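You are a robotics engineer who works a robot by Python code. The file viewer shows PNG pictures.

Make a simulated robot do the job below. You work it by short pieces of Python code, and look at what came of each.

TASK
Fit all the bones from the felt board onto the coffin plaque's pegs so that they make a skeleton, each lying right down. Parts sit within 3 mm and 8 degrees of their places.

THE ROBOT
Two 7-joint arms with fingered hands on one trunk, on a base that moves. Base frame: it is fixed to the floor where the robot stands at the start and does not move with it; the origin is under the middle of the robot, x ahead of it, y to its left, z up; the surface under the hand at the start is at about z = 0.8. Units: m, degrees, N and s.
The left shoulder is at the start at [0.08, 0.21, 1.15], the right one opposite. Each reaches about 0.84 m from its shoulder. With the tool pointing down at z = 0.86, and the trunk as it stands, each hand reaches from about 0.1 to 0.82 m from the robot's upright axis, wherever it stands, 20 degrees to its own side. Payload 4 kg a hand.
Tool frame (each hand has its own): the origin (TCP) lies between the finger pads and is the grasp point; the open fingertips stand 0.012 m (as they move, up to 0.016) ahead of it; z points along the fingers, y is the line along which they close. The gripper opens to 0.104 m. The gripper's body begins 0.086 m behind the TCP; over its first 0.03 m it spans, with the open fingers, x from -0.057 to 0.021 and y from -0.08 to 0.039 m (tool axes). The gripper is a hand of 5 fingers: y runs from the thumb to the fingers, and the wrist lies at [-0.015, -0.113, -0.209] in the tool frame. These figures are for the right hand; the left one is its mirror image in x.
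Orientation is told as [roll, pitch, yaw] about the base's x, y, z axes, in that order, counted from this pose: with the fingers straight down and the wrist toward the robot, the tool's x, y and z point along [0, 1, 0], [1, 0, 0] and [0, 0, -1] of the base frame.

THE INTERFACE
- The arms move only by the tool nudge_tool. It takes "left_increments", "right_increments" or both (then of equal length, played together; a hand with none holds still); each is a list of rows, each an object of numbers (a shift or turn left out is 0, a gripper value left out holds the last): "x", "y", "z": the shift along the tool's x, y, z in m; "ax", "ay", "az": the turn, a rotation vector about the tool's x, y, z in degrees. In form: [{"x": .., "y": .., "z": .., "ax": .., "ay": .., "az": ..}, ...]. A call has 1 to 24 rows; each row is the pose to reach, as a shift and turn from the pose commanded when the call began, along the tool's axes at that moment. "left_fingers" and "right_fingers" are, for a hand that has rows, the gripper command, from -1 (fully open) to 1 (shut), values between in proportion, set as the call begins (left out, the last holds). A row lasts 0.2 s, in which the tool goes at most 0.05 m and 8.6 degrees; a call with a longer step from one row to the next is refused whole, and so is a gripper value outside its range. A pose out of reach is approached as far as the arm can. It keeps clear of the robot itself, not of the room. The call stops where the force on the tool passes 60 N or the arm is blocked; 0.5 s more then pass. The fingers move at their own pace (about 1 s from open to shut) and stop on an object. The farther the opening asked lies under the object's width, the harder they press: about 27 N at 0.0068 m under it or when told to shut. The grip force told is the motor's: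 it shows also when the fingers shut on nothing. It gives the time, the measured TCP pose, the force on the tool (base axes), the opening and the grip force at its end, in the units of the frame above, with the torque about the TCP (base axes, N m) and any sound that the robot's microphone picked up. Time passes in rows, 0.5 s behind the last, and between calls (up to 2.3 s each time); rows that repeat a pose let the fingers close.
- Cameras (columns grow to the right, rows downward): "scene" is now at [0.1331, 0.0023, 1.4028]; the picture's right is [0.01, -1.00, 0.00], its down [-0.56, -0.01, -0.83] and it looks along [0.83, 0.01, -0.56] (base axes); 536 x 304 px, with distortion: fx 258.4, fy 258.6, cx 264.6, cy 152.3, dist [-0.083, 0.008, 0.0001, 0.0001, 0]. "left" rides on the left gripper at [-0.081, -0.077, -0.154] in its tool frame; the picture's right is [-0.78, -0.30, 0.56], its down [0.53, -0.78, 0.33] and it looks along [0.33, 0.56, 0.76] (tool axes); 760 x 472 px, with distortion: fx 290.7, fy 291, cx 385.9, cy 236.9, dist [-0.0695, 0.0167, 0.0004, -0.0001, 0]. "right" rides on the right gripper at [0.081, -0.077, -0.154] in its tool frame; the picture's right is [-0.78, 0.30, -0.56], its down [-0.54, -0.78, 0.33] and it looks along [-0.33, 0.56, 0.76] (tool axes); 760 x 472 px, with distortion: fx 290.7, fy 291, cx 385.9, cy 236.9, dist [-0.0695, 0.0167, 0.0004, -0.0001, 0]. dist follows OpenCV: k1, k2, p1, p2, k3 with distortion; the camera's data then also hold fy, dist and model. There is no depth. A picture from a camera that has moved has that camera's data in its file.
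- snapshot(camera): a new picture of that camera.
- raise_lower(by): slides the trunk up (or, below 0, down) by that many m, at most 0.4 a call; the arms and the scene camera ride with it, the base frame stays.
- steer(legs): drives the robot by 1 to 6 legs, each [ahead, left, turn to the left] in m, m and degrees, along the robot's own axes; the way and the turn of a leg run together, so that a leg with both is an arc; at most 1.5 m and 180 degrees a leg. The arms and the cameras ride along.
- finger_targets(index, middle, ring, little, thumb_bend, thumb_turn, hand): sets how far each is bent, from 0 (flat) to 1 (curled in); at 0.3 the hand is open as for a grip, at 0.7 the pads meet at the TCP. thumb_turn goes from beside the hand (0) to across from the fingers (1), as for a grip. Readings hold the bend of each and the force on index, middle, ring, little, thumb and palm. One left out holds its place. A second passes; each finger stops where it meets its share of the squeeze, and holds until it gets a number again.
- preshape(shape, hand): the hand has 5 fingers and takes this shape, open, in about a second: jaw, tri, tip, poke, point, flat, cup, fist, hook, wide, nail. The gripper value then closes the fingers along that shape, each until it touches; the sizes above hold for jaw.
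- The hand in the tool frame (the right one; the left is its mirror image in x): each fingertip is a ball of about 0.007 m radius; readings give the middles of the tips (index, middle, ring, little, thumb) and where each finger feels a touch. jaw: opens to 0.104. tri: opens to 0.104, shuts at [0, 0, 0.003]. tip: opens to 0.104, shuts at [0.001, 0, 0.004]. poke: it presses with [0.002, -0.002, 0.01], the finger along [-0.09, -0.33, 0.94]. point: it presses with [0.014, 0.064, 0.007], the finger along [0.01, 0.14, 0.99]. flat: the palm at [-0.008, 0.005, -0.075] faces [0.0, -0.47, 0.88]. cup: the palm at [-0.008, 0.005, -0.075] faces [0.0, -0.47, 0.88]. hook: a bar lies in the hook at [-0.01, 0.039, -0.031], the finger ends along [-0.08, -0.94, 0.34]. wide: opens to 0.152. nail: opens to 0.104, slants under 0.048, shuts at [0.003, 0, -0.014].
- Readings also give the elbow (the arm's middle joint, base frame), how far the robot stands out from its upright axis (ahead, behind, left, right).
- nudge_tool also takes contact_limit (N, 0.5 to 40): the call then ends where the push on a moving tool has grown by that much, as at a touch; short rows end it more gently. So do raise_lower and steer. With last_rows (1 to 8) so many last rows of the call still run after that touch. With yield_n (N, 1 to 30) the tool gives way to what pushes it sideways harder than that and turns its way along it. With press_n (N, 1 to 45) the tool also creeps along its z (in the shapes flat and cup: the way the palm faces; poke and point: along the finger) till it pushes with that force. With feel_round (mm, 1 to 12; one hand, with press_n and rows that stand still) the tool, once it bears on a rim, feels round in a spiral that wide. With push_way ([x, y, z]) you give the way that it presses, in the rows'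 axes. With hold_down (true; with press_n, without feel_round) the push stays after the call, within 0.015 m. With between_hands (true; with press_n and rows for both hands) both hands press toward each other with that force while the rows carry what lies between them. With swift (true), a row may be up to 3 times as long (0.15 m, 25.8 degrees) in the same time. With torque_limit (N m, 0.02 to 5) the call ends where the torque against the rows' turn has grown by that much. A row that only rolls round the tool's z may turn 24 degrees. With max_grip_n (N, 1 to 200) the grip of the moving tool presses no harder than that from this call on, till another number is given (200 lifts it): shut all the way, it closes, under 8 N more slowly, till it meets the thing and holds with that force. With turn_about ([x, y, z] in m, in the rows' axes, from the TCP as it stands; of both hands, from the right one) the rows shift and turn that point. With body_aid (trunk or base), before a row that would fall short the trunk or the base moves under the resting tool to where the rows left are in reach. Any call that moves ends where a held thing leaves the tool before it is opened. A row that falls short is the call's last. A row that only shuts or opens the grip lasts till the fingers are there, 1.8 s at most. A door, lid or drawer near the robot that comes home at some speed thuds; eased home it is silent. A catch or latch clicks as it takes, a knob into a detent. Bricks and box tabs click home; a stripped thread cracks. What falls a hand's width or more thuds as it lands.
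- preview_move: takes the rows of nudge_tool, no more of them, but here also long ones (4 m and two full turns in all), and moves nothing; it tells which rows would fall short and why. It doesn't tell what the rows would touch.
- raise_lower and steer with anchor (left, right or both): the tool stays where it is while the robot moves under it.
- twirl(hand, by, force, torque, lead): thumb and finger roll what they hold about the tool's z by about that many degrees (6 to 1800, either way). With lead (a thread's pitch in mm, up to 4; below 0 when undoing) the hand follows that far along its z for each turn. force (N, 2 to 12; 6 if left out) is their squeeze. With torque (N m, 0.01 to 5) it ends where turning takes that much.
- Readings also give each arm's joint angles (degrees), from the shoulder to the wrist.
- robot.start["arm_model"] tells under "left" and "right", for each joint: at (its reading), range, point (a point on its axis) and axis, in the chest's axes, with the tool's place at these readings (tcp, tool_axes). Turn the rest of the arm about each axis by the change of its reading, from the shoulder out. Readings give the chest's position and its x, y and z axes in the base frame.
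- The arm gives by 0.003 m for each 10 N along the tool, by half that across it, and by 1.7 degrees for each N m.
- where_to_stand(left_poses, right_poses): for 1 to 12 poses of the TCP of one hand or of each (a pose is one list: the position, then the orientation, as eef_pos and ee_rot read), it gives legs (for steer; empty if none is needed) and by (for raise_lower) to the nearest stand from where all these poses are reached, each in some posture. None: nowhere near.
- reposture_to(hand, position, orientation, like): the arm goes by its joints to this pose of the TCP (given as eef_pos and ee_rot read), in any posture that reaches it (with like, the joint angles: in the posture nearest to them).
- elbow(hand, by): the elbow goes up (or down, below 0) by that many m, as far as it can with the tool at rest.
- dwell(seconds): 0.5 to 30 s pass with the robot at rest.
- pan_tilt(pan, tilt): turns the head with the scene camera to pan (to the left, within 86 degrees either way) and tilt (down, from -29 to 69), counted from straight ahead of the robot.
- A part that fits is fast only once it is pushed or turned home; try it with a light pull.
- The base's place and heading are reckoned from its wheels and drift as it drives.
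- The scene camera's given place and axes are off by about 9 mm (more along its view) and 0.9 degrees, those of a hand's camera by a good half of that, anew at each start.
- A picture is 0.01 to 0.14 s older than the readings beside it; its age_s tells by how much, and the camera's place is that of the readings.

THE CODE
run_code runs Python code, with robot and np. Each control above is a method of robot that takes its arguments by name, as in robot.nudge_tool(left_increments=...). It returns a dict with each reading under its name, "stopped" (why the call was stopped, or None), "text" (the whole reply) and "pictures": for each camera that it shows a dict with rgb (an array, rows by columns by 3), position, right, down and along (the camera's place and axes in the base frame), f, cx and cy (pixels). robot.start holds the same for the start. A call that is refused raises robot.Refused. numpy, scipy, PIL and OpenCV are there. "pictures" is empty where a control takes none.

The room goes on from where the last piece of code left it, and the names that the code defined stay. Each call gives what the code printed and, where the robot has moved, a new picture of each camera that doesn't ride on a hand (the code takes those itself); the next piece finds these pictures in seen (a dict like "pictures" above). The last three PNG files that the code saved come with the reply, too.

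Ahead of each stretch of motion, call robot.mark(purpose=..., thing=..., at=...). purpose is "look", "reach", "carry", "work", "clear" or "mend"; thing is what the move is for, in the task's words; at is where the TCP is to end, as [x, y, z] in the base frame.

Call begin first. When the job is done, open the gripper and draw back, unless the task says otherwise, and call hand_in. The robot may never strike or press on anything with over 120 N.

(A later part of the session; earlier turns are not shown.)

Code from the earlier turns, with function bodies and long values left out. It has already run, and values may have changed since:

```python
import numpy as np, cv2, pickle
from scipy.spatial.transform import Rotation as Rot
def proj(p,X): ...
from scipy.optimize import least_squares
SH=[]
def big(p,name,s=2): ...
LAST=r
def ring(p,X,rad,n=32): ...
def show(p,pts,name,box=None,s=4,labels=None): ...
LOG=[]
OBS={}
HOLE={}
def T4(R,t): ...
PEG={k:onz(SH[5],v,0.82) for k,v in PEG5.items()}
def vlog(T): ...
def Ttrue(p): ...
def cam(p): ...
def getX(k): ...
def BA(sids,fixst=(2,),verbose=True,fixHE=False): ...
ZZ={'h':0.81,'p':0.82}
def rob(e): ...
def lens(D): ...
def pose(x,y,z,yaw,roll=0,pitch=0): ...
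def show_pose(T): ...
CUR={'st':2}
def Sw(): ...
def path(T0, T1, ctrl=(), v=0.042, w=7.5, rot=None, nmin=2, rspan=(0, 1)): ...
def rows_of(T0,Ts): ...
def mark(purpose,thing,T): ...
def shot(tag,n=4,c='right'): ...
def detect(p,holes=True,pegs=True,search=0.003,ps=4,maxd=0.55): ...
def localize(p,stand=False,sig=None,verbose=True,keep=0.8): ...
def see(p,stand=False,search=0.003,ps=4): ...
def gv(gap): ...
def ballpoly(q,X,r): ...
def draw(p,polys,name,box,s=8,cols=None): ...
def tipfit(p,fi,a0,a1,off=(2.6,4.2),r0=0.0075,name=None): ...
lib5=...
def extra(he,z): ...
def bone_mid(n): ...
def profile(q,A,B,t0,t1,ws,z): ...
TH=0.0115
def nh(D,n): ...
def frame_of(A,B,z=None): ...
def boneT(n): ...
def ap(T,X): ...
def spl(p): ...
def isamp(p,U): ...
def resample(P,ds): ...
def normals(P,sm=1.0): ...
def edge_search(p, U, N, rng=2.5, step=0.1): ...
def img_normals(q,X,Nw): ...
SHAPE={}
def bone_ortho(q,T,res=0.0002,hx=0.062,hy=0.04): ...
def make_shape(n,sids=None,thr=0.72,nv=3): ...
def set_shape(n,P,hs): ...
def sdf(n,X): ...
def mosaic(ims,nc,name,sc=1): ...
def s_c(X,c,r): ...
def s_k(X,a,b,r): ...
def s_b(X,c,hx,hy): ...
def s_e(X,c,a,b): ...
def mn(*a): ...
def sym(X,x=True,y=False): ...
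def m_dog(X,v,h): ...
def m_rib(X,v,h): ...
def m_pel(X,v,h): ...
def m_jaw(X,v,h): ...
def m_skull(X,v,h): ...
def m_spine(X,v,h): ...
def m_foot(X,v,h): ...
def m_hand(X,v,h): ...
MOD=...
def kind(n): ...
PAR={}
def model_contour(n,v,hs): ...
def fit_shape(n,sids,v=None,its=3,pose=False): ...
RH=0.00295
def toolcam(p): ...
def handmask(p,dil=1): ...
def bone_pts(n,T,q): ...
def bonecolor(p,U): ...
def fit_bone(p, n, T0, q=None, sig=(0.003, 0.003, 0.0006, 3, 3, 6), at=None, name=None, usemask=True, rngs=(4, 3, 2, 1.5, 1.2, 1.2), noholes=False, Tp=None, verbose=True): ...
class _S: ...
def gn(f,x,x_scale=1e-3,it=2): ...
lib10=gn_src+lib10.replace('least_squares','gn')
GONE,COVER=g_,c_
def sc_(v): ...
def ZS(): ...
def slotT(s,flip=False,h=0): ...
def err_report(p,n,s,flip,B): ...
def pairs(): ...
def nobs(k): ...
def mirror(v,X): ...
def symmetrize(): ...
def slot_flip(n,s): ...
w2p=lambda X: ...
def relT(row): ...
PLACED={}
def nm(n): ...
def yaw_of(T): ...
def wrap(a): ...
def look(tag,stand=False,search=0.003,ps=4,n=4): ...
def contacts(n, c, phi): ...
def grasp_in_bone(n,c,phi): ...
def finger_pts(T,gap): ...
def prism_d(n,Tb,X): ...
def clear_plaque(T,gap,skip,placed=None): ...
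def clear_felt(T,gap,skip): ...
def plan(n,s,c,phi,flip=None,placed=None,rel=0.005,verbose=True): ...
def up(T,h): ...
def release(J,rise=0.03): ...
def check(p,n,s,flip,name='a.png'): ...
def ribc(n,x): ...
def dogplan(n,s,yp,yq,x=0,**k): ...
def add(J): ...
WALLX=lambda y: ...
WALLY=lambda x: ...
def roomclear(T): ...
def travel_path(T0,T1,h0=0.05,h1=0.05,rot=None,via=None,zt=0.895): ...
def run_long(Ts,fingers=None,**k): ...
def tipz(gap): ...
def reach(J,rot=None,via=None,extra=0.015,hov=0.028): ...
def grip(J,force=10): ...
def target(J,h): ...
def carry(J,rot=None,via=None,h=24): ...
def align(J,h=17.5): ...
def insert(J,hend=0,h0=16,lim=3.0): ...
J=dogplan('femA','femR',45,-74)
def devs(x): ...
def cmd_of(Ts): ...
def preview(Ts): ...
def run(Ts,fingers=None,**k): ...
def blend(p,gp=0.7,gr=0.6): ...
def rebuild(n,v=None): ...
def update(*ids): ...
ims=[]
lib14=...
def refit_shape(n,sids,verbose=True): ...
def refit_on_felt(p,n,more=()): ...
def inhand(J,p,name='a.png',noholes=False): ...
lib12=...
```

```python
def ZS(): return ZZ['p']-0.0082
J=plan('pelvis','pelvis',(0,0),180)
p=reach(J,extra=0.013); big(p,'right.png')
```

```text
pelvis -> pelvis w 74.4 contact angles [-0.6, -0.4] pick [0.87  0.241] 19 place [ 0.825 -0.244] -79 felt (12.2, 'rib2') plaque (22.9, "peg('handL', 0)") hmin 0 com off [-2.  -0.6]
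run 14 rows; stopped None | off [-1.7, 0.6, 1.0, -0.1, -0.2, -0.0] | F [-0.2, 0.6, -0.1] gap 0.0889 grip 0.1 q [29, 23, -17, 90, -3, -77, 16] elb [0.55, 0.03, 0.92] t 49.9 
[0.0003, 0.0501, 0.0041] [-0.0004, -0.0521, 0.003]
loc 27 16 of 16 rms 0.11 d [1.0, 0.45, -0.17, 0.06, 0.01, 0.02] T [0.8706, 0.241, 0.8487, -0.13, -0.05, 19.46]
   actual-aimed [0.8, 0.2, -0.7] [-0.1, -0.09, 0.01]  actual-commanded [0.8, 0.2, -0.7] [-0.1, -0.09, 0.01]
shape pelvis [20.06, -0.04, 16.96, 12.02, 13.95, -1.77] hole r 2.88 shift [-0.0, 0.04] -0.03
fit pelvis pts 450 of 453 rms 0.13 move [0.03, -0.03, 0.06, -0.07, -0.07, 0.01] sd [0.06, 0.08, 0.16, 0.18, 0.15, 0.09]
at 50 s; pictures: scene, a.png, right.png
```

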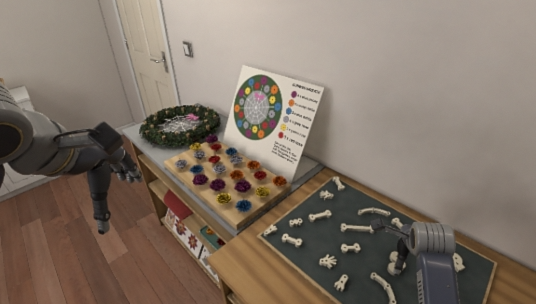

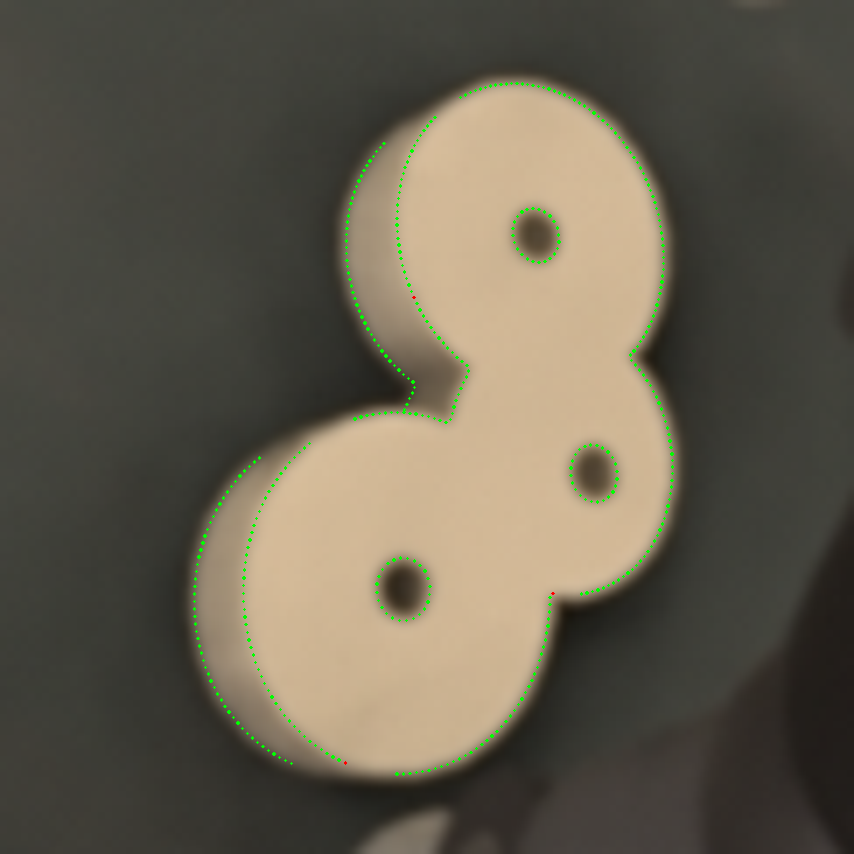

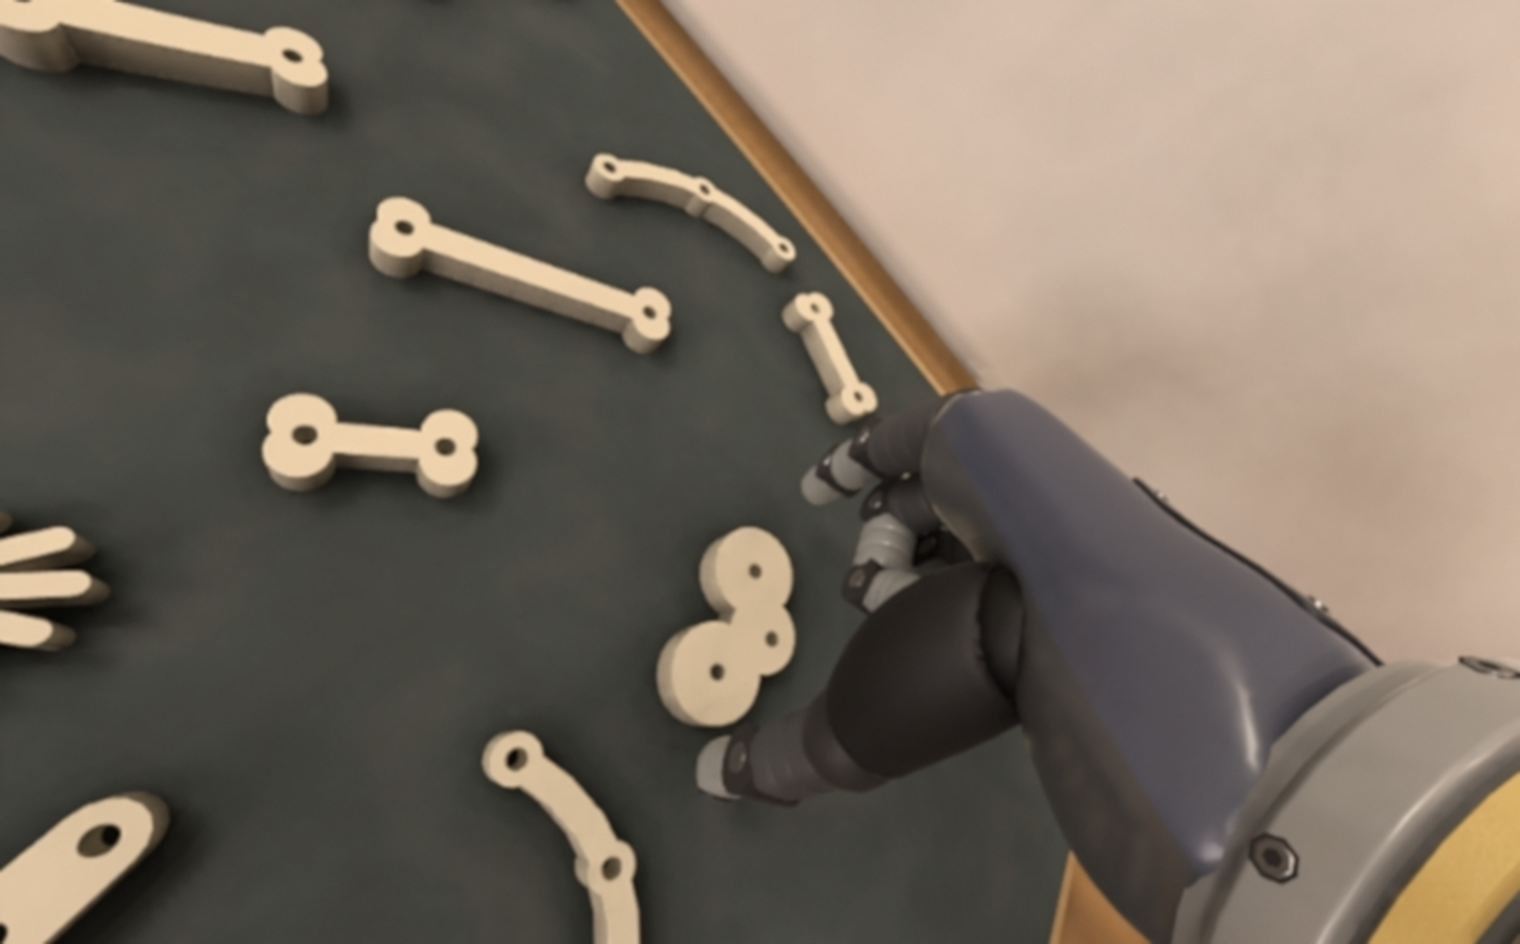

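```python
TIPZ=[0.0039]*4+[0.003]
def tipz(gap): return np.interp(gap,[0.005,0.027,0.05,0.089,0.102],TIPZ)
p=grip(J)
```

```text
run 5 rows; stopped None | off [-0.5, -0.9, 0.0, -0.1, -0.2, -0.1] | F [0.5, -0.3, -0.2] gap 0.0889 grip 0.1 q [29, 21, -17, 88, -4, -72, 16] elb [0.54, 0.02, 0.92] t 51.3 
loc 28 12 of 12 rms 0.07 d [0.64, 0.7, 0.33, 0.01, 0.03, 0.02] T [0.87, 0.2416, 0.8207, -0.06, -0.1, 19.39]
   actual-aimed [0.2, 0.9, -0.7] [-0.02, -0.12, -0.01]  actual-commanded [0.5, 0.9, -1.0] [-0.06, -0.15, -0.0]
run 3 rows; stopped None | off [-1.1, -1.1, -0.6, -0.0, -0.2, -0.1] | F [0.0, -0.6, 0.0] gap 0.0707 grip 10.4 q [29, 21, -17, 88, -4, -72, 16] elb [0.54, 0.02, 0.92] t 53.0 
[9.2, 0.1, 0.0, 0.0, 9.2, 0.0] [-0.0003, 0.0411, 0.0045] [-0.0003, -0.0428, 0.0024] [[-0.0008, 0.0361, 0.0043], None, None, None, [0.0002, -0.0374, 0.003]]
loc 29 12 of 12 rms 0.10 d [0.65, 0.64, 0.38, 0.02, 0.03, 0.02] T [0.8701, 0.2415, 0.8208, -0.07, -0.1, 19.39]
   actual-aimed [0.1, 0.2, -0.1] [-0.02, -0.04, -0.01]  actual-commanded [0.5, 0.8, -0.8] [-0.07, -0.14, -0.01]
fit pelvis pts 367 of 377 rms 0.17 move [-0.89, 0.63, 0.21, -0.53, -0.18, -0.44] sd [0.07, 0.08, 0.14, 0.19, 0.14, 0.09]
at 53 s; pictures: scene, a.png
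```

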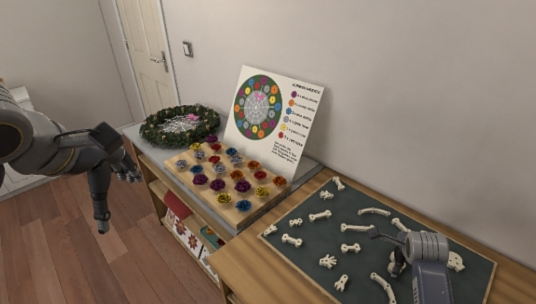

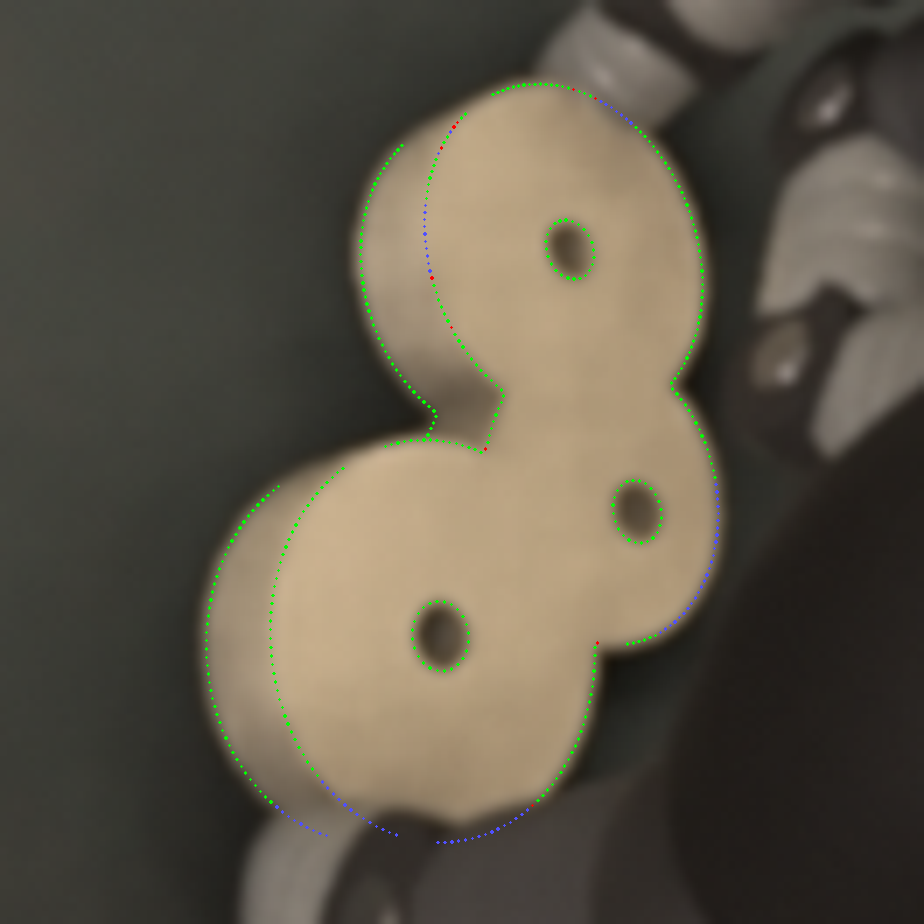

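```python
e=carry(J); print(LAST['right_fingertips'][0],LAST['right_fingertips'][4])
e=align(J)
```

```text
run 15 rows; stopped None | off [1.3, 2.6, 1.6, -0.0, 0.1, 0.4] | F [0.1, 0.1, -0.2] gap 0.0707 grip 9.9 q [61, 23, 11, 91, -34, -89, 48] elb [0.55, -0.02, 0.92] t 56.4 
loc 30 27 of 29 rms 0.18 d [0.02, 0.34, -0.03, -0.13, -0.04, -0.02] T [0.8278, -0.2459, 0.8521, -0.54, -0.39, -79.35]
   actual-aimed [1.6, -2.3, -1.4] [-0.11, -0.08, -0.31]  actual-commanded [1.6, -2.3, -1.4] [-0.11, -0.08, -0.31]
fit pelvis pts 344 of 361 rms 0.19 move [-0.82, 0.43, 0.26, -1.08, -0.12, -0.73] sd [0.07, 0.08, 0.14, 0.2, 0.14, 0.1]
hole bottoms - pegs (dx,dy,height) [[1.69, -2.26, 22.76], [1.9, -1.99, 22.52], [2.08, -2.07, 22.63]] tilt [-0.6  0.1]
[-0.0003, 0.0411, 0.0045] [-0.0003, -0.0428, 0.0024]
run 2 rows; stopped None | off [0.9, -1.4, -1.4, -0.2, 0.0, -0.0] | F [1.0, -0.1, 0.6] gap 0.0707 grip 10.1 q [61, 22, 11, 91, -34, -89, 48] elb [0.55, -0.02, 0.92] t 57.2 
loc 31 27 of 28 rms 0.23 d [-0.74, 0.25, 0.67, -0.07, -0.16, 0.06] T [0.8262, -0.2424, 0.8473, -1.29, -0.38, -78.79]
   actual-aimed [0.1, 1.3, 0.4] [-0.19, 0.11, -0.05]  actual-commanded [1.1, -0.1, -0.5] [-0.25, 0.06, -0.21]
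fit pelvis pts 352 of 367 rms 0.18 move [-0.83, 0.44, 0.26, -1.28, -0.1, -0.73] sd [0.07, 0.08, 0.14, 0.19, 0.14, 0.1]
hole bottoms - pegs (dx,dy,height) [[0.11, 1.18, 17.96], [0.16, 1.26, 17.88], [0.12, 1.3, 17.83]] tilt [-0.1  0.2]
at 57 s; pictures: scene, a.png
```

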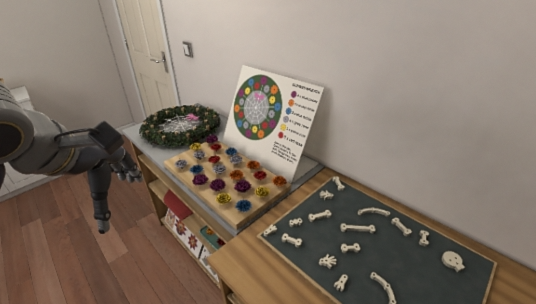

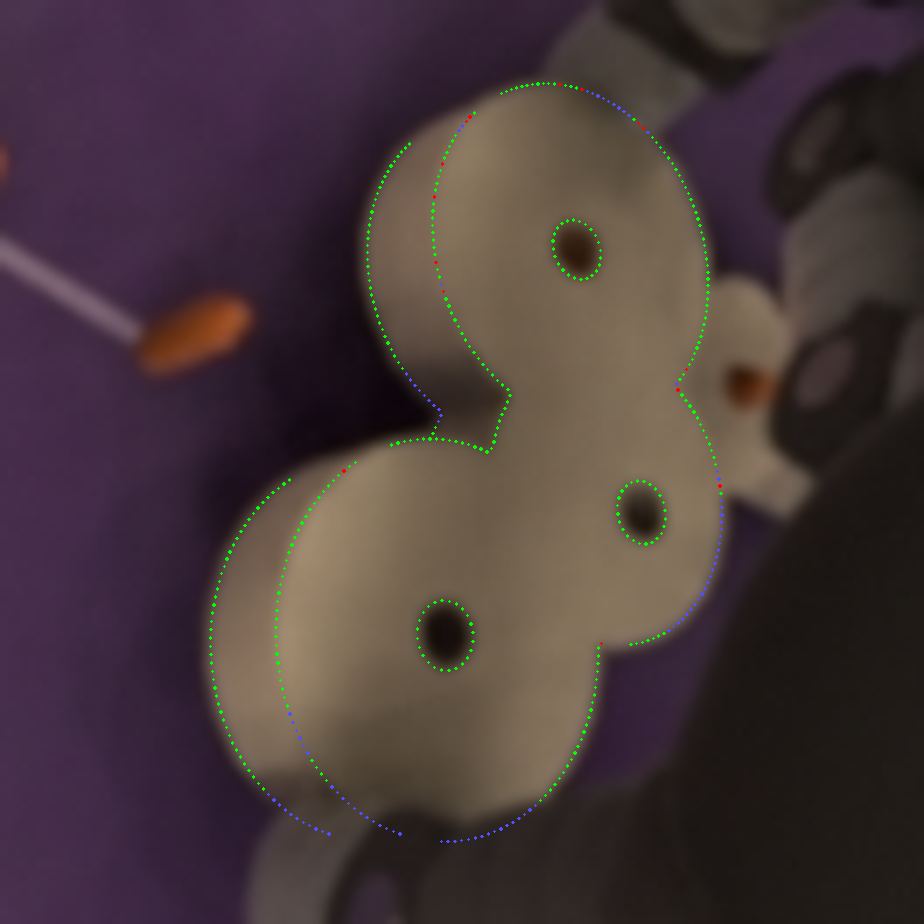

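```python
lib15=r'''
def soft(p,g=0.35):
    C=CUR['C']; M=Ttrue(p); dr=Rot.from_matrix(M[:3,:3]@C[:3,:3].T).as_rotvec()
    if np.linalg.norm(M[:3,3]-C[:3,3])<0.005: CUR['T']=T4(Rot.from_rotvec(0.6*dr).as_matrix()@C[:3,:3],C[:3,3]+g*(M[:3,3]-C[:3,3]))
def travel_path(T0,T1,h0=0.05,h1=0.05,rot=None,via=None,zt=0.895):
    a,b=T0[:3,3],T1[:3,3]; za=max(a[2]+h0,zt); zb=max(b[2]+h1,zt)
    c=[[a[0],a[1],za]]*(2 if a[2]<0.84 else 1)+([] if via is None else list(via))+[[b[0],b[1],zb]]
    if rot is None: rot=wrap(yaw_of(T1)-yaw_of(T0))
    return path(T0,up(T1,0.004),ctrl=c,rot=rot,rspan=(0.07 if a[2]<0.84 else 0,0.98),v=0.046,w=8.3)+[T1]
def reach(J,rot=None,via=None,extra=0.015,hov=0.026,stand=False):
    T1=up(boneT(J['n'])@J['G'],hov); mark('reach',nm(J['n']),boneT(J['n'])@J['G']); J['open']=J['w']+extra
    r=run_long(travel_path(CUR['T'],T1,0.03,0.03,rot,via),gv(J['open']+0.0005))
    p=look('over '+J['n'],search=0.004,stand=stand); soft(p); refit_on_felt(p,J['n']); return p
def carry(J,rot=None,via=None,h=23):
    T1=target(J,h); mark('carry',nm(J['n']),target(J,0))
    r=run_long(travel_path(CUR['T'],T1,0.06,0.04,rot,via)); assert r['right_finger forces'][0]>2
    p=look('hover '+J['s'],ps=6); soft(p); return inhand(J,p)
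def insert(J,hend=0,lim=3.0,e=None):
    tp=np.array(LAST['right_fingertips'])[[0,4]]; low=(ap(target(J,0),tp)[:,2]-[0.007,0.0085]).min()-ZS(); hend=max(hend,0.2-low*1000,0.2); print('end height',round(hend,1))
    mark('work',nm(J['n']),target(J,hend))
    pre=[17.0] if e is not None and np.abs(e[:,:2]).max()>0.7 else []
    hs=pre+[h for h in [15.9,14.5,12.9,11.1,9.1,6.9,4.7,2.8,1.4] if hend+0.9<h]+[hend+0.5,hend]
    r=run([target(J,h) for h in hs],contact_limit=lim); print(r['right_finger forces'])
    COVER.add(J['s']); p=look('down '+J['s']); return inhand(J,p,noholes=True)
'''
open('lib15.py','w').write(lib15); exec(lib15)
e=insert(J,e=e)
```

```text
end height 0.2
run 12 rows; stopped None | off [-0.7, 0.4, -0.9, -0.0, 0.0, 0.2] | F [-0.4, 0.1, -0.4] gap 0.0708 grip 10.1 q [61, 21, 11, 89, -34, -87, 49] elb [0.54, -0.02, 0.92] t 59.9 
[9.2, 0.0, 0.0, 0.0, 9.2, 0.0]
loc 32 26 of 28 rms 0.25 d [0.36, 0.19, 0.33, -0.14, -0.01, -0.02] T [0.8258, -0.2436, 0.8305, -1.27, -0.3, -78.83]
   actual-aimed [-0.3, 0.1, 0.9] [-0.09, -0.09, -0.09]  actual-commanded [0.5, -0.3, 0.5] [-0.22, -0.07, -0.23]
fit pelvis pts 256 of 264 rms 0.15 move [-1.04, 0.18, 0.07, -1.33, 0.01, -1.86] sd [0.08, 0.09, 0.15, 0.16, 0.14, 0.1]
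hole bottoms - pegs (dx,dy,height) [[-0.34, -0.2, 0.98], [0.05, 0.28, 0.86], [0.48, 0.06, 0.81]] tilt [-0.2  0.2]
at 60 s; pictures: scene, a.png
```

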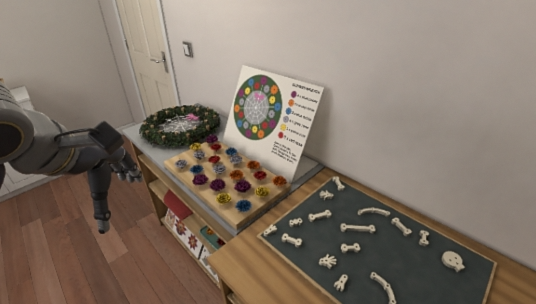

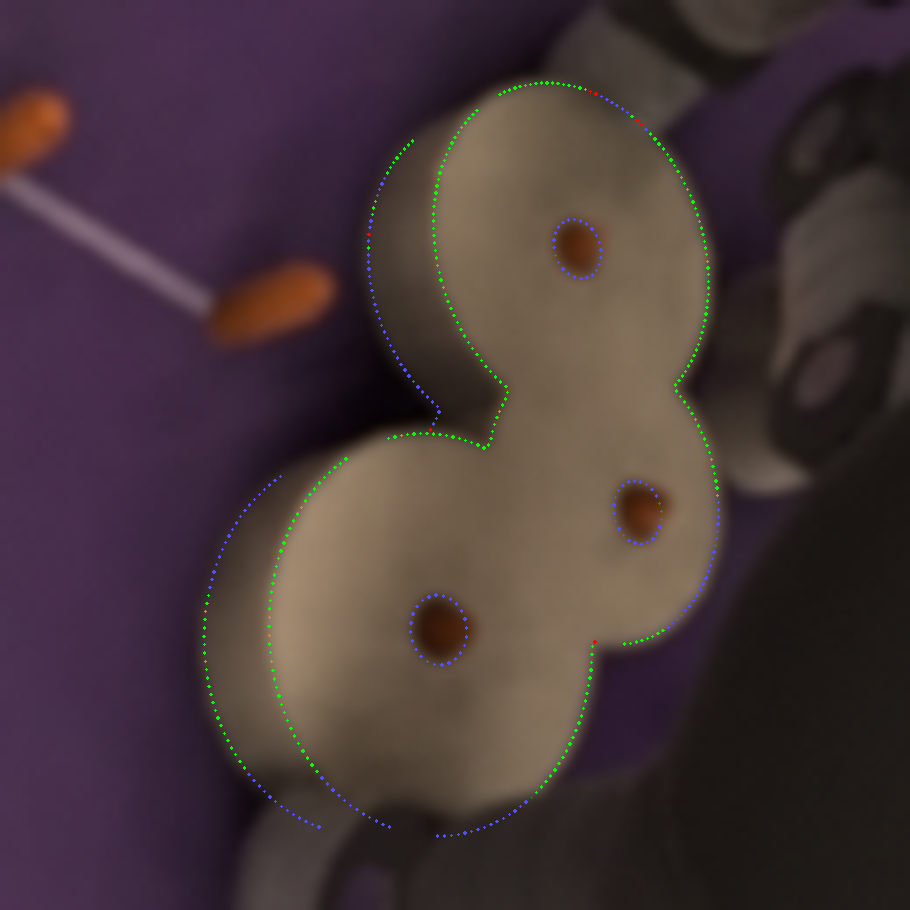

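```python
p=release(J)
```

```text
run 5 rows; stopped None | off [-0.7, -1.1, -0.4, 0.2, 0.1, -0.0] | F [0.1, -0.5, -0.4] gap 0.0806 grip 0.0 q [60, 23, 11, 92, -34, -91, 46] elb [0.55, -0.02, 0.92] t 62.6 
loc 33 28 of 30 rms 0.22 d [-0.35, 0.18, 0.73, -0.16, -0.11, -0.02] T [0.8249, -0.2428, 0.86, -1.32, -0.36, -78.81]
   actual-aimed [-1.1, 0.8, -0.3] [-0.1, -0.0, -0.01]  actual-commanded [-0.7, 0.6, -0.2] [-0.22, -0.03, -0.14]
fit pelvis pts 336 of 347 rms 0.13 move [0.31, 0.33, -0.22, -0.08, 0.26, 0.07] sd [0.06, 0.09, 0.18, 0.18, 0.16, 0.1]
hole bottoms - pegs (dx,dy,height) [[-0.32, 0.15, -0.13], [-0.31, 0.19, -0.24], [-0.39, 0.25, -0.31]] tilt [-0.1  0.2]
at 63 s; pictures: scene, a.png
```

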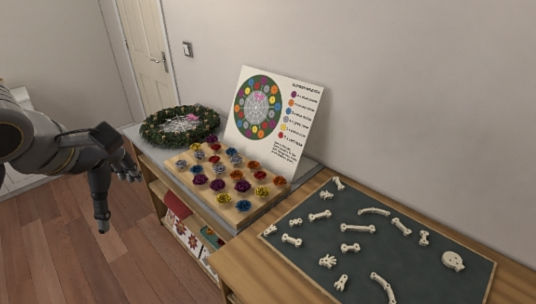

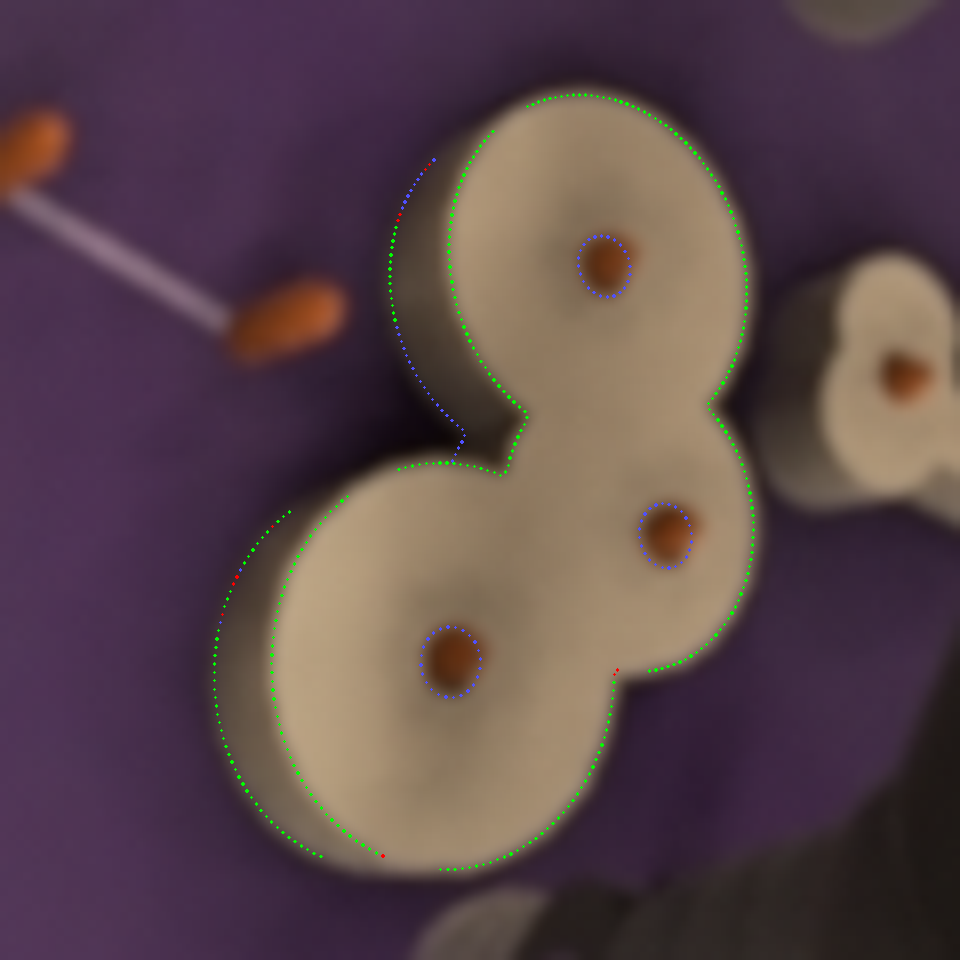

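```python
LM={}
def getX(k): return HOLE[k[1:]] if k[0]=='h' else PEG[k[1:]] if k[0]=='p' else LM[k[1:]]
lib5=lib5.replace("def getX(k): return HOLE[k[1:]] if k[0]=='h' else PEG[k[1:]]","def getX(k): return HOLE[k[1:]] if k[0]=='h' else PEG[k[1:]] if k[0]=='p' else LM[k[1:]]\ndef zoff(k): return ZZ['p']+0.0033 if k[0]=='b' else ZZ[k[0]]")
lib5=lib5.replace("X[2]-ZZ[k[0]]]","X[2]-zoff(k)]").replace("X[:,2]+=x[idx['z']][KT[s]]","X[:,2]+=np.r_[x[idx['z']],x[idx['z']][1]+0.0033][KT[s]]").replace("[0 if k[0]=='h' else 1 for k in OBS[s]]","['hpb'.index(k[0]) for k in OBS[s]]")
lib5=lib5.replace("X[2]+=ZZ[k[0]]; (HOLE if k[0]=='h' else PEG)[k[1:]]=X","X[2]+=zoff(k); {'h':HOLE,'p':PEG,'b':LM}[k[0]][k[1:]]=X")
open('lib5.py','w').write(lib5); exec(lib5)
lib10=lib10.replace("    if verbose: print('fit'","    global FITINFO; FITINFO=(X,good,w,e)\n    if verbose: print('fit'"); open('lib10.py','w').write(lib10); exec(lib10)
lib16=r'''
def placedT(s):
    k=nh(LM,s); return frame_of(LM[(s,0)],LM[(s,k-1)])
def bone_marks(p,q,s,n,T0,rngs=(2,1.3,1.2)):
    Tb=fit_bone(p,n,T0,q=q,sig=(0.002,0.002,0.00003,0.03,0.03,2),noholes=True,rngs=rngs,verbose=False); X,good,w,e=FITINFO; out={}
    if good.sum()<50 or good.sum()<0.8*(w>0).sum(): return out,Tb
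    for i,h in enumerate(SHAPE[n]['holes']):
        d=X[good][:,:2]-h; near=np.linalg.norm(d,axis=1)<(0.014 if kind(n) not in('pelvis','skull') else 0.03)
        if near.sum()>=28 and len(set((np.degrees(np.arctan2(d[near,1],d[near,0]))//45).tolist()))>=5: out[('b',s,i)]=proj(q,ap(Tb,np.r_[h,0]))
    return out,Tb
def detect_bones(p,rngs=(2,1.3,1.2),skip=None):
    q=cam(p); spl(q); O=OBS[p['id']]
    for s,(n,_) in PLACED.items():
        if (s,0) not in LM or s==skip: continue
        T0=placedT(s); uv=proj(q,T0[:3,3])
        if not(25<uv[0]<735 and 25<uv[1]<447) or np.linalg.norm(T0[:3,3]-q['position'])>0.33 or handmask(p)[int(uv[1]),int(uv[0])]: continue
        if HELDPOLY.get(p['id']) is not None and max(cv2.pointPolygonTest(HELDPOLY[p['id']],tuple(map(float,u)),True) for u in proj(q,ap(T0,np.c_[SHAPE[n]['holes'],np.zeros(len(SHAPE[n]['holes']))])))>-12: continue
        O.update(bone_marks(p,q,s,n,T0,rngs)[0])
HELDPOLY={}
def see(p,stand=False,search=0.003,ps=4):
    J=CUR.get('held')
    if J is not None and p['id'] not in HELDPOLY:
        P=SHAPE[J['n']]['P']; HELDPOLY[p['id']]=cv2.convexHull(proj(toolcam(p),ap(J['B'],np.vstack([np.c_[P,0*P[:,0]],np.c_[P,0*P[:,0]-TH]]))).astype(np.float32))
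    detect(p,search=search,ps=ps)
    if len(OBS[p['id']])<10: detect_bones(p,(5,3,2,1.3))
    localize(p,stand,verbose=False); detect(p,search=0.0012,ps=2); detect_bones(p); localize(p,stand)
    print('   marks',{t:sum(k[0]==t for k in OBS[p['id']]) for t in 'hpb'}); return p
def register(p,s):
    n,Tb=PLACED[s]; q=cam(p); spl(q); T0=frame_of(*ap(Tb,np.array([[-0.01,0,0],[0.01,0,0]])),ZS()+TH)
    o,Tb=bone_marks(p,q,s,n,T0,(3,2,1.3,1.2))
    for i,h in enumerate(SHAPE[n]['holes']): LM[(s,i)]=ap(Tb,np.r_[h,0])
    OBS[p['id']].update(o)
def release(J,rise=0.03):
    T0=CUR['T']; T1=up(T0,rise); mark('clear',nm(J['n']),T1); CUR['held']=None
    r=run([T0]+path(T0,T1,v=0.014),fingers=gv(J['w']+J['rel']+0.0006))
    COVER.add(J['s']); p=look('released '+J['s']); check(p,J['n'],J['s'],J['flip']); register(p,J['s']); return p
'''
open('lib16.py','w').write(lib16); exec(lib16)
lib12=lib12.replace("at=np.r_[J['G'][:2,3],-0.003]); return p","at=np.r_[J['G'][:2,3],-0.003]); CUR['held']=J; return p"); open('lib12.py','w').write(lib12)
exec(lib12[lib12.index('def grip('):lib12.index('def inhand_old')])
for s,i in [('shinR',19),('femR',26),('pelvis',33)]: localize(SH[i],verbose=False); register(SH[i],s)
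detect_bones(SH[33]); detect_bones(SH[26]); update(26,27,33)
print({k:np.round((LM[k]-PEG[(k[0],k[1] if k[0]!='pelvis' else 2-k[1])])*1000,2).tolist() for k in LM})
for x in (0.019,0.020,0.021,0.022): J=plan('rib2','rib2',*ribc('rib2',x))
```

```text
z 0.8204 0.826 HE [-2.22, -5.83, -0.96, 0.37, -0.6, -0.25]
loc 26 28 of 28 rms 0.17 d [-0.57, 0.2, -0.19, -0.15, 0.01, 0.01] T [0.765, -0.2869, 0.86, -0.27, -2.09, -75.84]
loc 27 16 of 16 rms 0.08 d [0.87, 0.43, -0.11, 0.06, 0.02, 0.01] T [0.8706, 0.2409, 0.8487, -0.11, -0.05, 19.47]
loc 33 31 of 31 rms 0.17 d [-0.15, 0.1, 0.53, -0.15, -0.08, -0.03] T [0.8251, -0.2427, 0.8602, -1.29, -0.34, -78.8]
{('shinR', 0): [-0.2, 0.53, 3.3], ('shinR', 1): [-0.36, 0.48, 3.3], ('femR', 0): [-0.02, -0.44, 3.3], ('femR', 1): [0.01, -0.5, 3.31], ('pelvis', 0): [-0.28, 0.28, 3.3], ('pelvis', 1): [-0.24, 0.36, 3.3], ('pelvis', 2): [-0.29, 0.4, 3.3]}
rib2 -> rib2 w 8.9 contact angles [-1.6, 2.7] pick [0.777 0.205] -42 place [ 0.92  -0.246] -9 felt (37.4, 'jaw') plaque (1.6, "peg('rib3', 1)") hmin 0 com off [17.5 -9.9]
rib2 -> rib2 w 8.8 contact angles [-1.7, 1.9] pick [0.776 0.204] -43 place [ 0.92  -0.247] -10 felt (36.7, 'jaw') plaque (2.2, "peg('rib3', 1)") hmin 0 com off [ 18.4 -10.1]
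rib2 -> rib2 w 8.9 contact angles [1.3, 0.4] pick [0.775 0.204] -44 place [ 0.92  -0.248] -11 felt (36.0, 'jaw') plaque (2.9, "peg('rib3', 1)") hmin 0 com off [ 19.3 -10.4]
rib2 -> rib2 w 8.9 contact angles [-0.8, 0.4] pick [0.775 0.203] -45 place [ 0.919 -0.249] -11 felt (35.3, 'jaw') plaque (3.5, "peg('rib3', 1)") hmin 0 com off [ 20.2 -10.7]
at 63 s; pictures: none, as the robot has not moved
```

```python
J=plan('rib2','rib2',*ribc('rib2',0.020))
p=reach(J); p=grip(J)
```

```text
rib2 -> rib2 w 8.8 contact angles [-1.7, 1.9] pick [0.776 0.204] -43 place [ 0.92  -0.247] -10 felt (36.7, 'jaw') plaque (2.2, "peg('rib3', 1)") hmin 0 com off [ 18.4 -10.1]
run 13 rows; stopped None | off [0.4, 2.8, -1.1, 0.1, -0.0, -0.1] | F [-0.2, 1.0, 0.2] gap 0.0227 grip 0.0 q [8, 21, -12, 93, -35, -112, 80] elb [0.53, 0.05, 0.92] t 66.2 
loc 34 15 of 15 rms 0.28 d [0.42, -1.29, -0.1, 0.02, -0.08, 0.07] T [0.7771, 0.2047, 0.8483, -0.07, 0.14, -43.08]
   marks {'h': 11, 'p': 4, 'b': 0}
   actual-aimed [1.1, 0.2, 1.0] [0.04, 0.15, -0.02]  actual-commanded [1.1, 0.2, 1.0] [0.04, 0.15, -0.02]
shape rib2 [6.85, 4.42, -0.34] hole r 3.00 shift [-0.02, -0.01] -0.0
fit rib2 pts 318 of 318 rms 0.18 move [0.21, 0.13, -0.55, -0.14, -0.36, -0.0] sd [0.1, 0.07, 0.29, 0.3, 0.22, 0.07]
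run 4 rows; stopped None | off [0.8, -0.1, -0.2, 0.1, -0.0, -0.1] | F [-0.8, 0.5, 0.2] gap 0.0227 grip 0.2 q [7, 18, -12, 90, -35, -108, 83] elb [0.51, 0.04, 0.92] t 67.4 
loc 35 9 of 9 rms 0.30 d [0.03, 0.38, 0.19, 0.08, -0.04, 0.04] T [0.7764, 0.2047, 0.8212, -0.0, 0.19, -43.07]
   marks {'h': 7, 'p': 2, 'b': 0}
   actual-aimed [0.3, 0.3, -0.2] [0.13, 0.14, -0.01]  actual-commanded [0.5, 0.3, 0.1] [0.15, 0.2, -0.02]
run 3 rows; stopped None | off [0.5, -0.2, -0.5, -0.0, 0.0, -0.1] | F [-0.6, 0.2, -0.5] gap 0.0046 grip 10.4 q [7, 18, -12, 90, -35, -108, 83] elb [0.51, 0.04, 0.92] t 69.3 
[9.4, 0.0, 0.1, 0.1, 9.3, 0.1] [0.0005, 0.0091, 0.003] [0.0009, -0.0089, 0.0028] [[0.0011, 0.0045, 0.0043], None, None, None, [0.0, -0.0039, 0.003]]
loc 36 7 of 8 rms 0.15 d [0.06, 0.45, 0.2, 0.07, -0.03, 0.01] T [0.7765, 0.2047, 0.8215, 0.01, 0.18, -43.04]
   marks {'h': 7, 'p': 0, 'b': 0}
   actual-aimed [0.2, 0.1, 0.2] [0.05, 0.04, 0.03]  actual-commanded [0.6, 0.3, 0.3] [0.14, 0.18, 0.02]
fit rib2 pts 270 of 275 rms 0.19 move [0.44, 1.67, 0.29, -3.62, 0.15, 1.85] sd [0.09, 0.06, 0.16, 0.28, 0.19, 0.06]
at 69 s; pictures: scene, a.png
```

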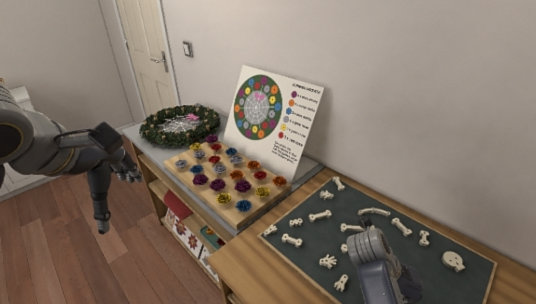

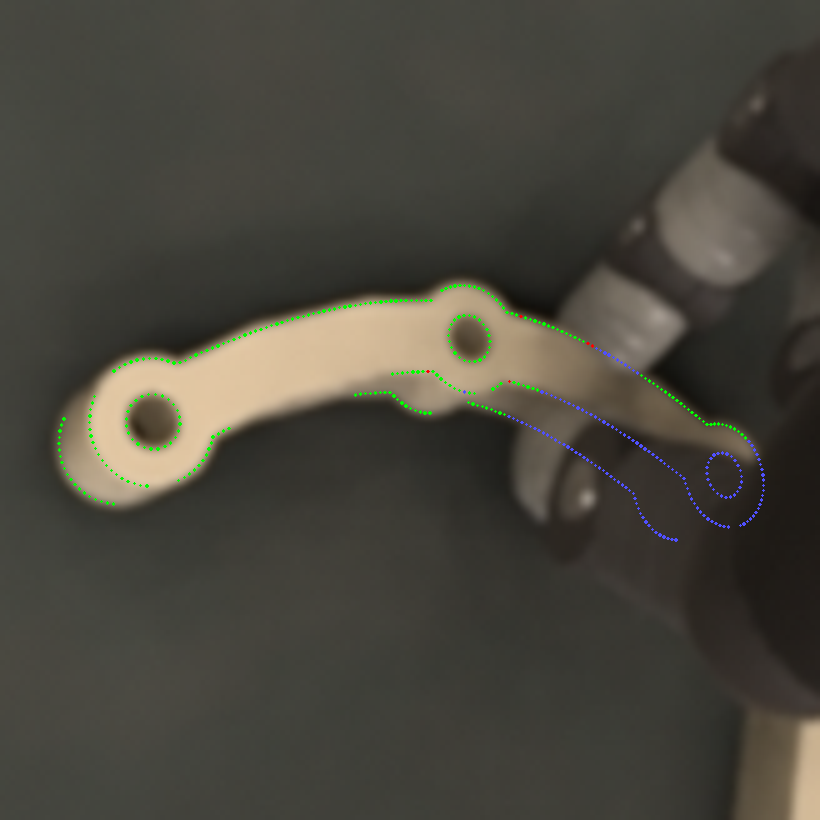

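```python
e=carry(J); print(LAST['right_fingertips'][0],LAST['right_fingertips'][4]); show(SH[-1],list(OBS[SH[-1]['id']].values()),'right.png',s=2)
```

```text
run 14 rows; stopped None | off [-0.0, -1.4, 0.6, 0.1, 0.0, -0.0] | F [0.3, 0.3, 1.2] gap 0.0049 grip 9.8 q [70, 32, 19, 78, 11, -74, -30] elb [0.58, -0.05, 0.94] t 73.4 
loc 37 20 of 20 rms 0.29 d [-0.02, 0.67, -0.23, -0.04, -0.23, 0.07] T [0.9174, -0.2459, 0.8522, 0.97, -3.15, -11.55]
   marks {'h': 0, 'p': 20, 'b': 0}
   actual-aimed [-0.6, 0.7, -0.8] [-0.18, 0.13, -0.05]  actual-commanded [-0.6, 0.7, -0.8] [-0.18, 0.13, -0.05]
fit rib2 pts 259 of 278 rms 0.19 move [-0.88, 1.86, 0.26, -2.98, 1.09, 3.48] sd [0.09, 0.06, 0.16, 0.29, 0.18, 0.06]
hole bottoms - pegs (dx,dy,height) [[-2.12, 1.49, 22.81], [-1.08, 2.16, 22.44], [0.02, 2.04, 21.82]] tilt [-0.3 -0.8]
[0.0028, 0.0085, 0.0045] [0.0005, -0.009, 0.003]
at 73 s; pictures: scene, a.png, right.png
```

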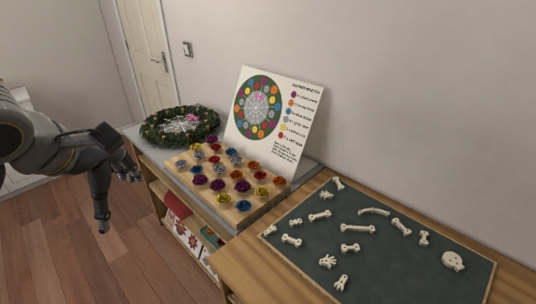

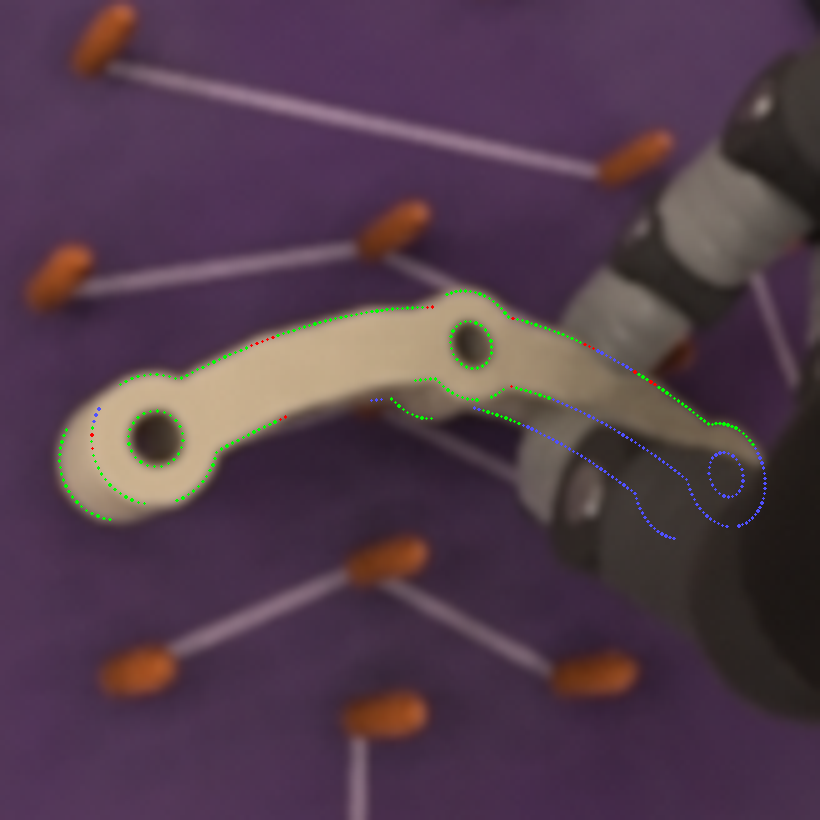

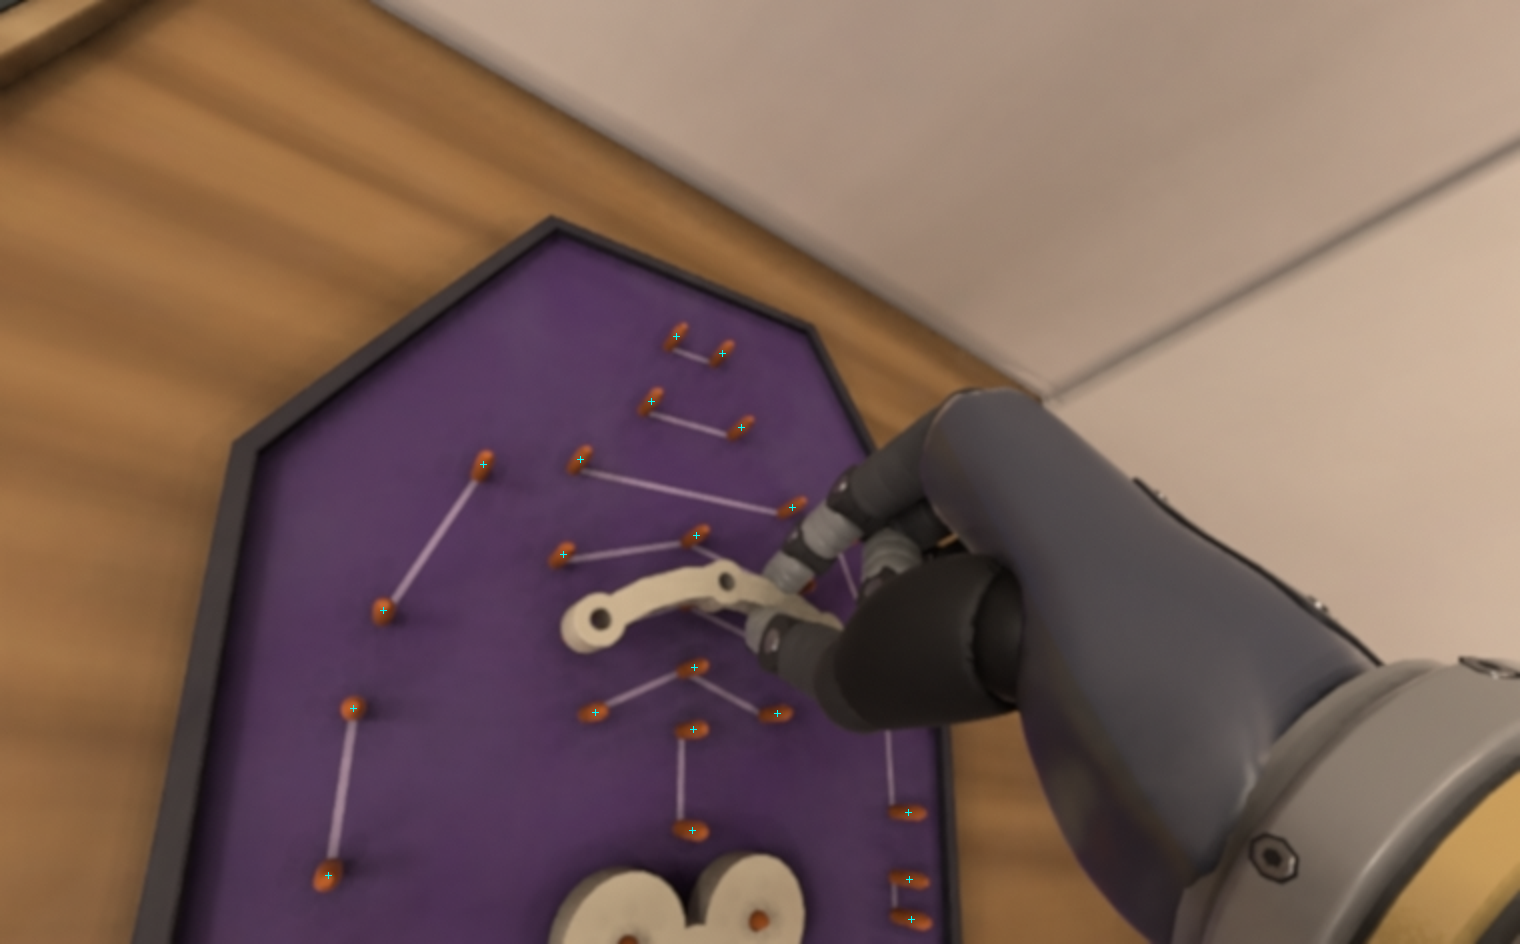

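```python
update(34,37); soft(SH[37]); e=inhand(J,SH[37])
e=align(J)
```

```text
z 0.8204 0.8258 HE [-2.22, -5.82, -0.76, 0.33, -0.59, -0.23]
loc 34 15 of 15 rms 0.18 d [0.37, -1.11, -0.2, 0.03, -0.06, 0.06] T [0.7772, 0.2045, 0.8484, -0.05, 0.15, -43.08]
loc 37 20 of 20 rms 0.21 d [0.02, 0.54, -0.16, -0.04, -0.22, 0.07] T [0.9173, -0.2459, 0.8521, 0.98, -3.15, -11.55]
fit rib2 pts 260 of 278 rms 0.19 move [-0.76, 1.77, 0.18, -3.02, 1.11, 3.44] sd [0.09, 0.06, 0.16, 0.29, 0.17, 0.06]
hole bottoms - pegs (dx,dy,height) [[-2.15, 1.52, 22.92], [-1.12, 2.19, 22.52], [-0.04, 2.07, 21.9]] tilt [-0.3 -0.8]
run 2 rows; stopped None | off [-0.3, 1.3, -2.1, -0.2, 0.3, 0.0] | F [-0.6, 0.1, -0.2] gap 0.0049 grip 9.5 q [70, 31, 19, 78, 9, -72, -28] elb [0.58, -0.05, 0.94] t 74.1 
loc 38 20 of 20 rms 0.23 d [0.11, -0.93, 0.34, -0.0, -0.19, -0.0] T [0.9181, -0.2472, 0.8488, 0.26, -3.21, -13.2]
   marks {'h': 0, 'p': 20, 'b': 0}
   actual-aimed [0.1, 0.7, 1.4] [0.11, -0.21, -0.09]  actual-commanded [-0.1, 0.9, 1.1] [0.02, -0.14, -0.12]
fit rib2 pts 259 of 279 rms 0.20 move [-0.69, 1.78, 0.13, -3.03, 0.95, 3.4] sd [0.09, 0.06, 0.16, 0.3, 0.18, 0.06]
hole bottoms - pegs (dx,dy,height) [[0.35, 0.57, 18.72], [0.3, 0.6, 18.83], [0.15, 0.66, 18.84]] tilt [-0.2  0.1]
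at 74 s; pictures: scene, a.png
```

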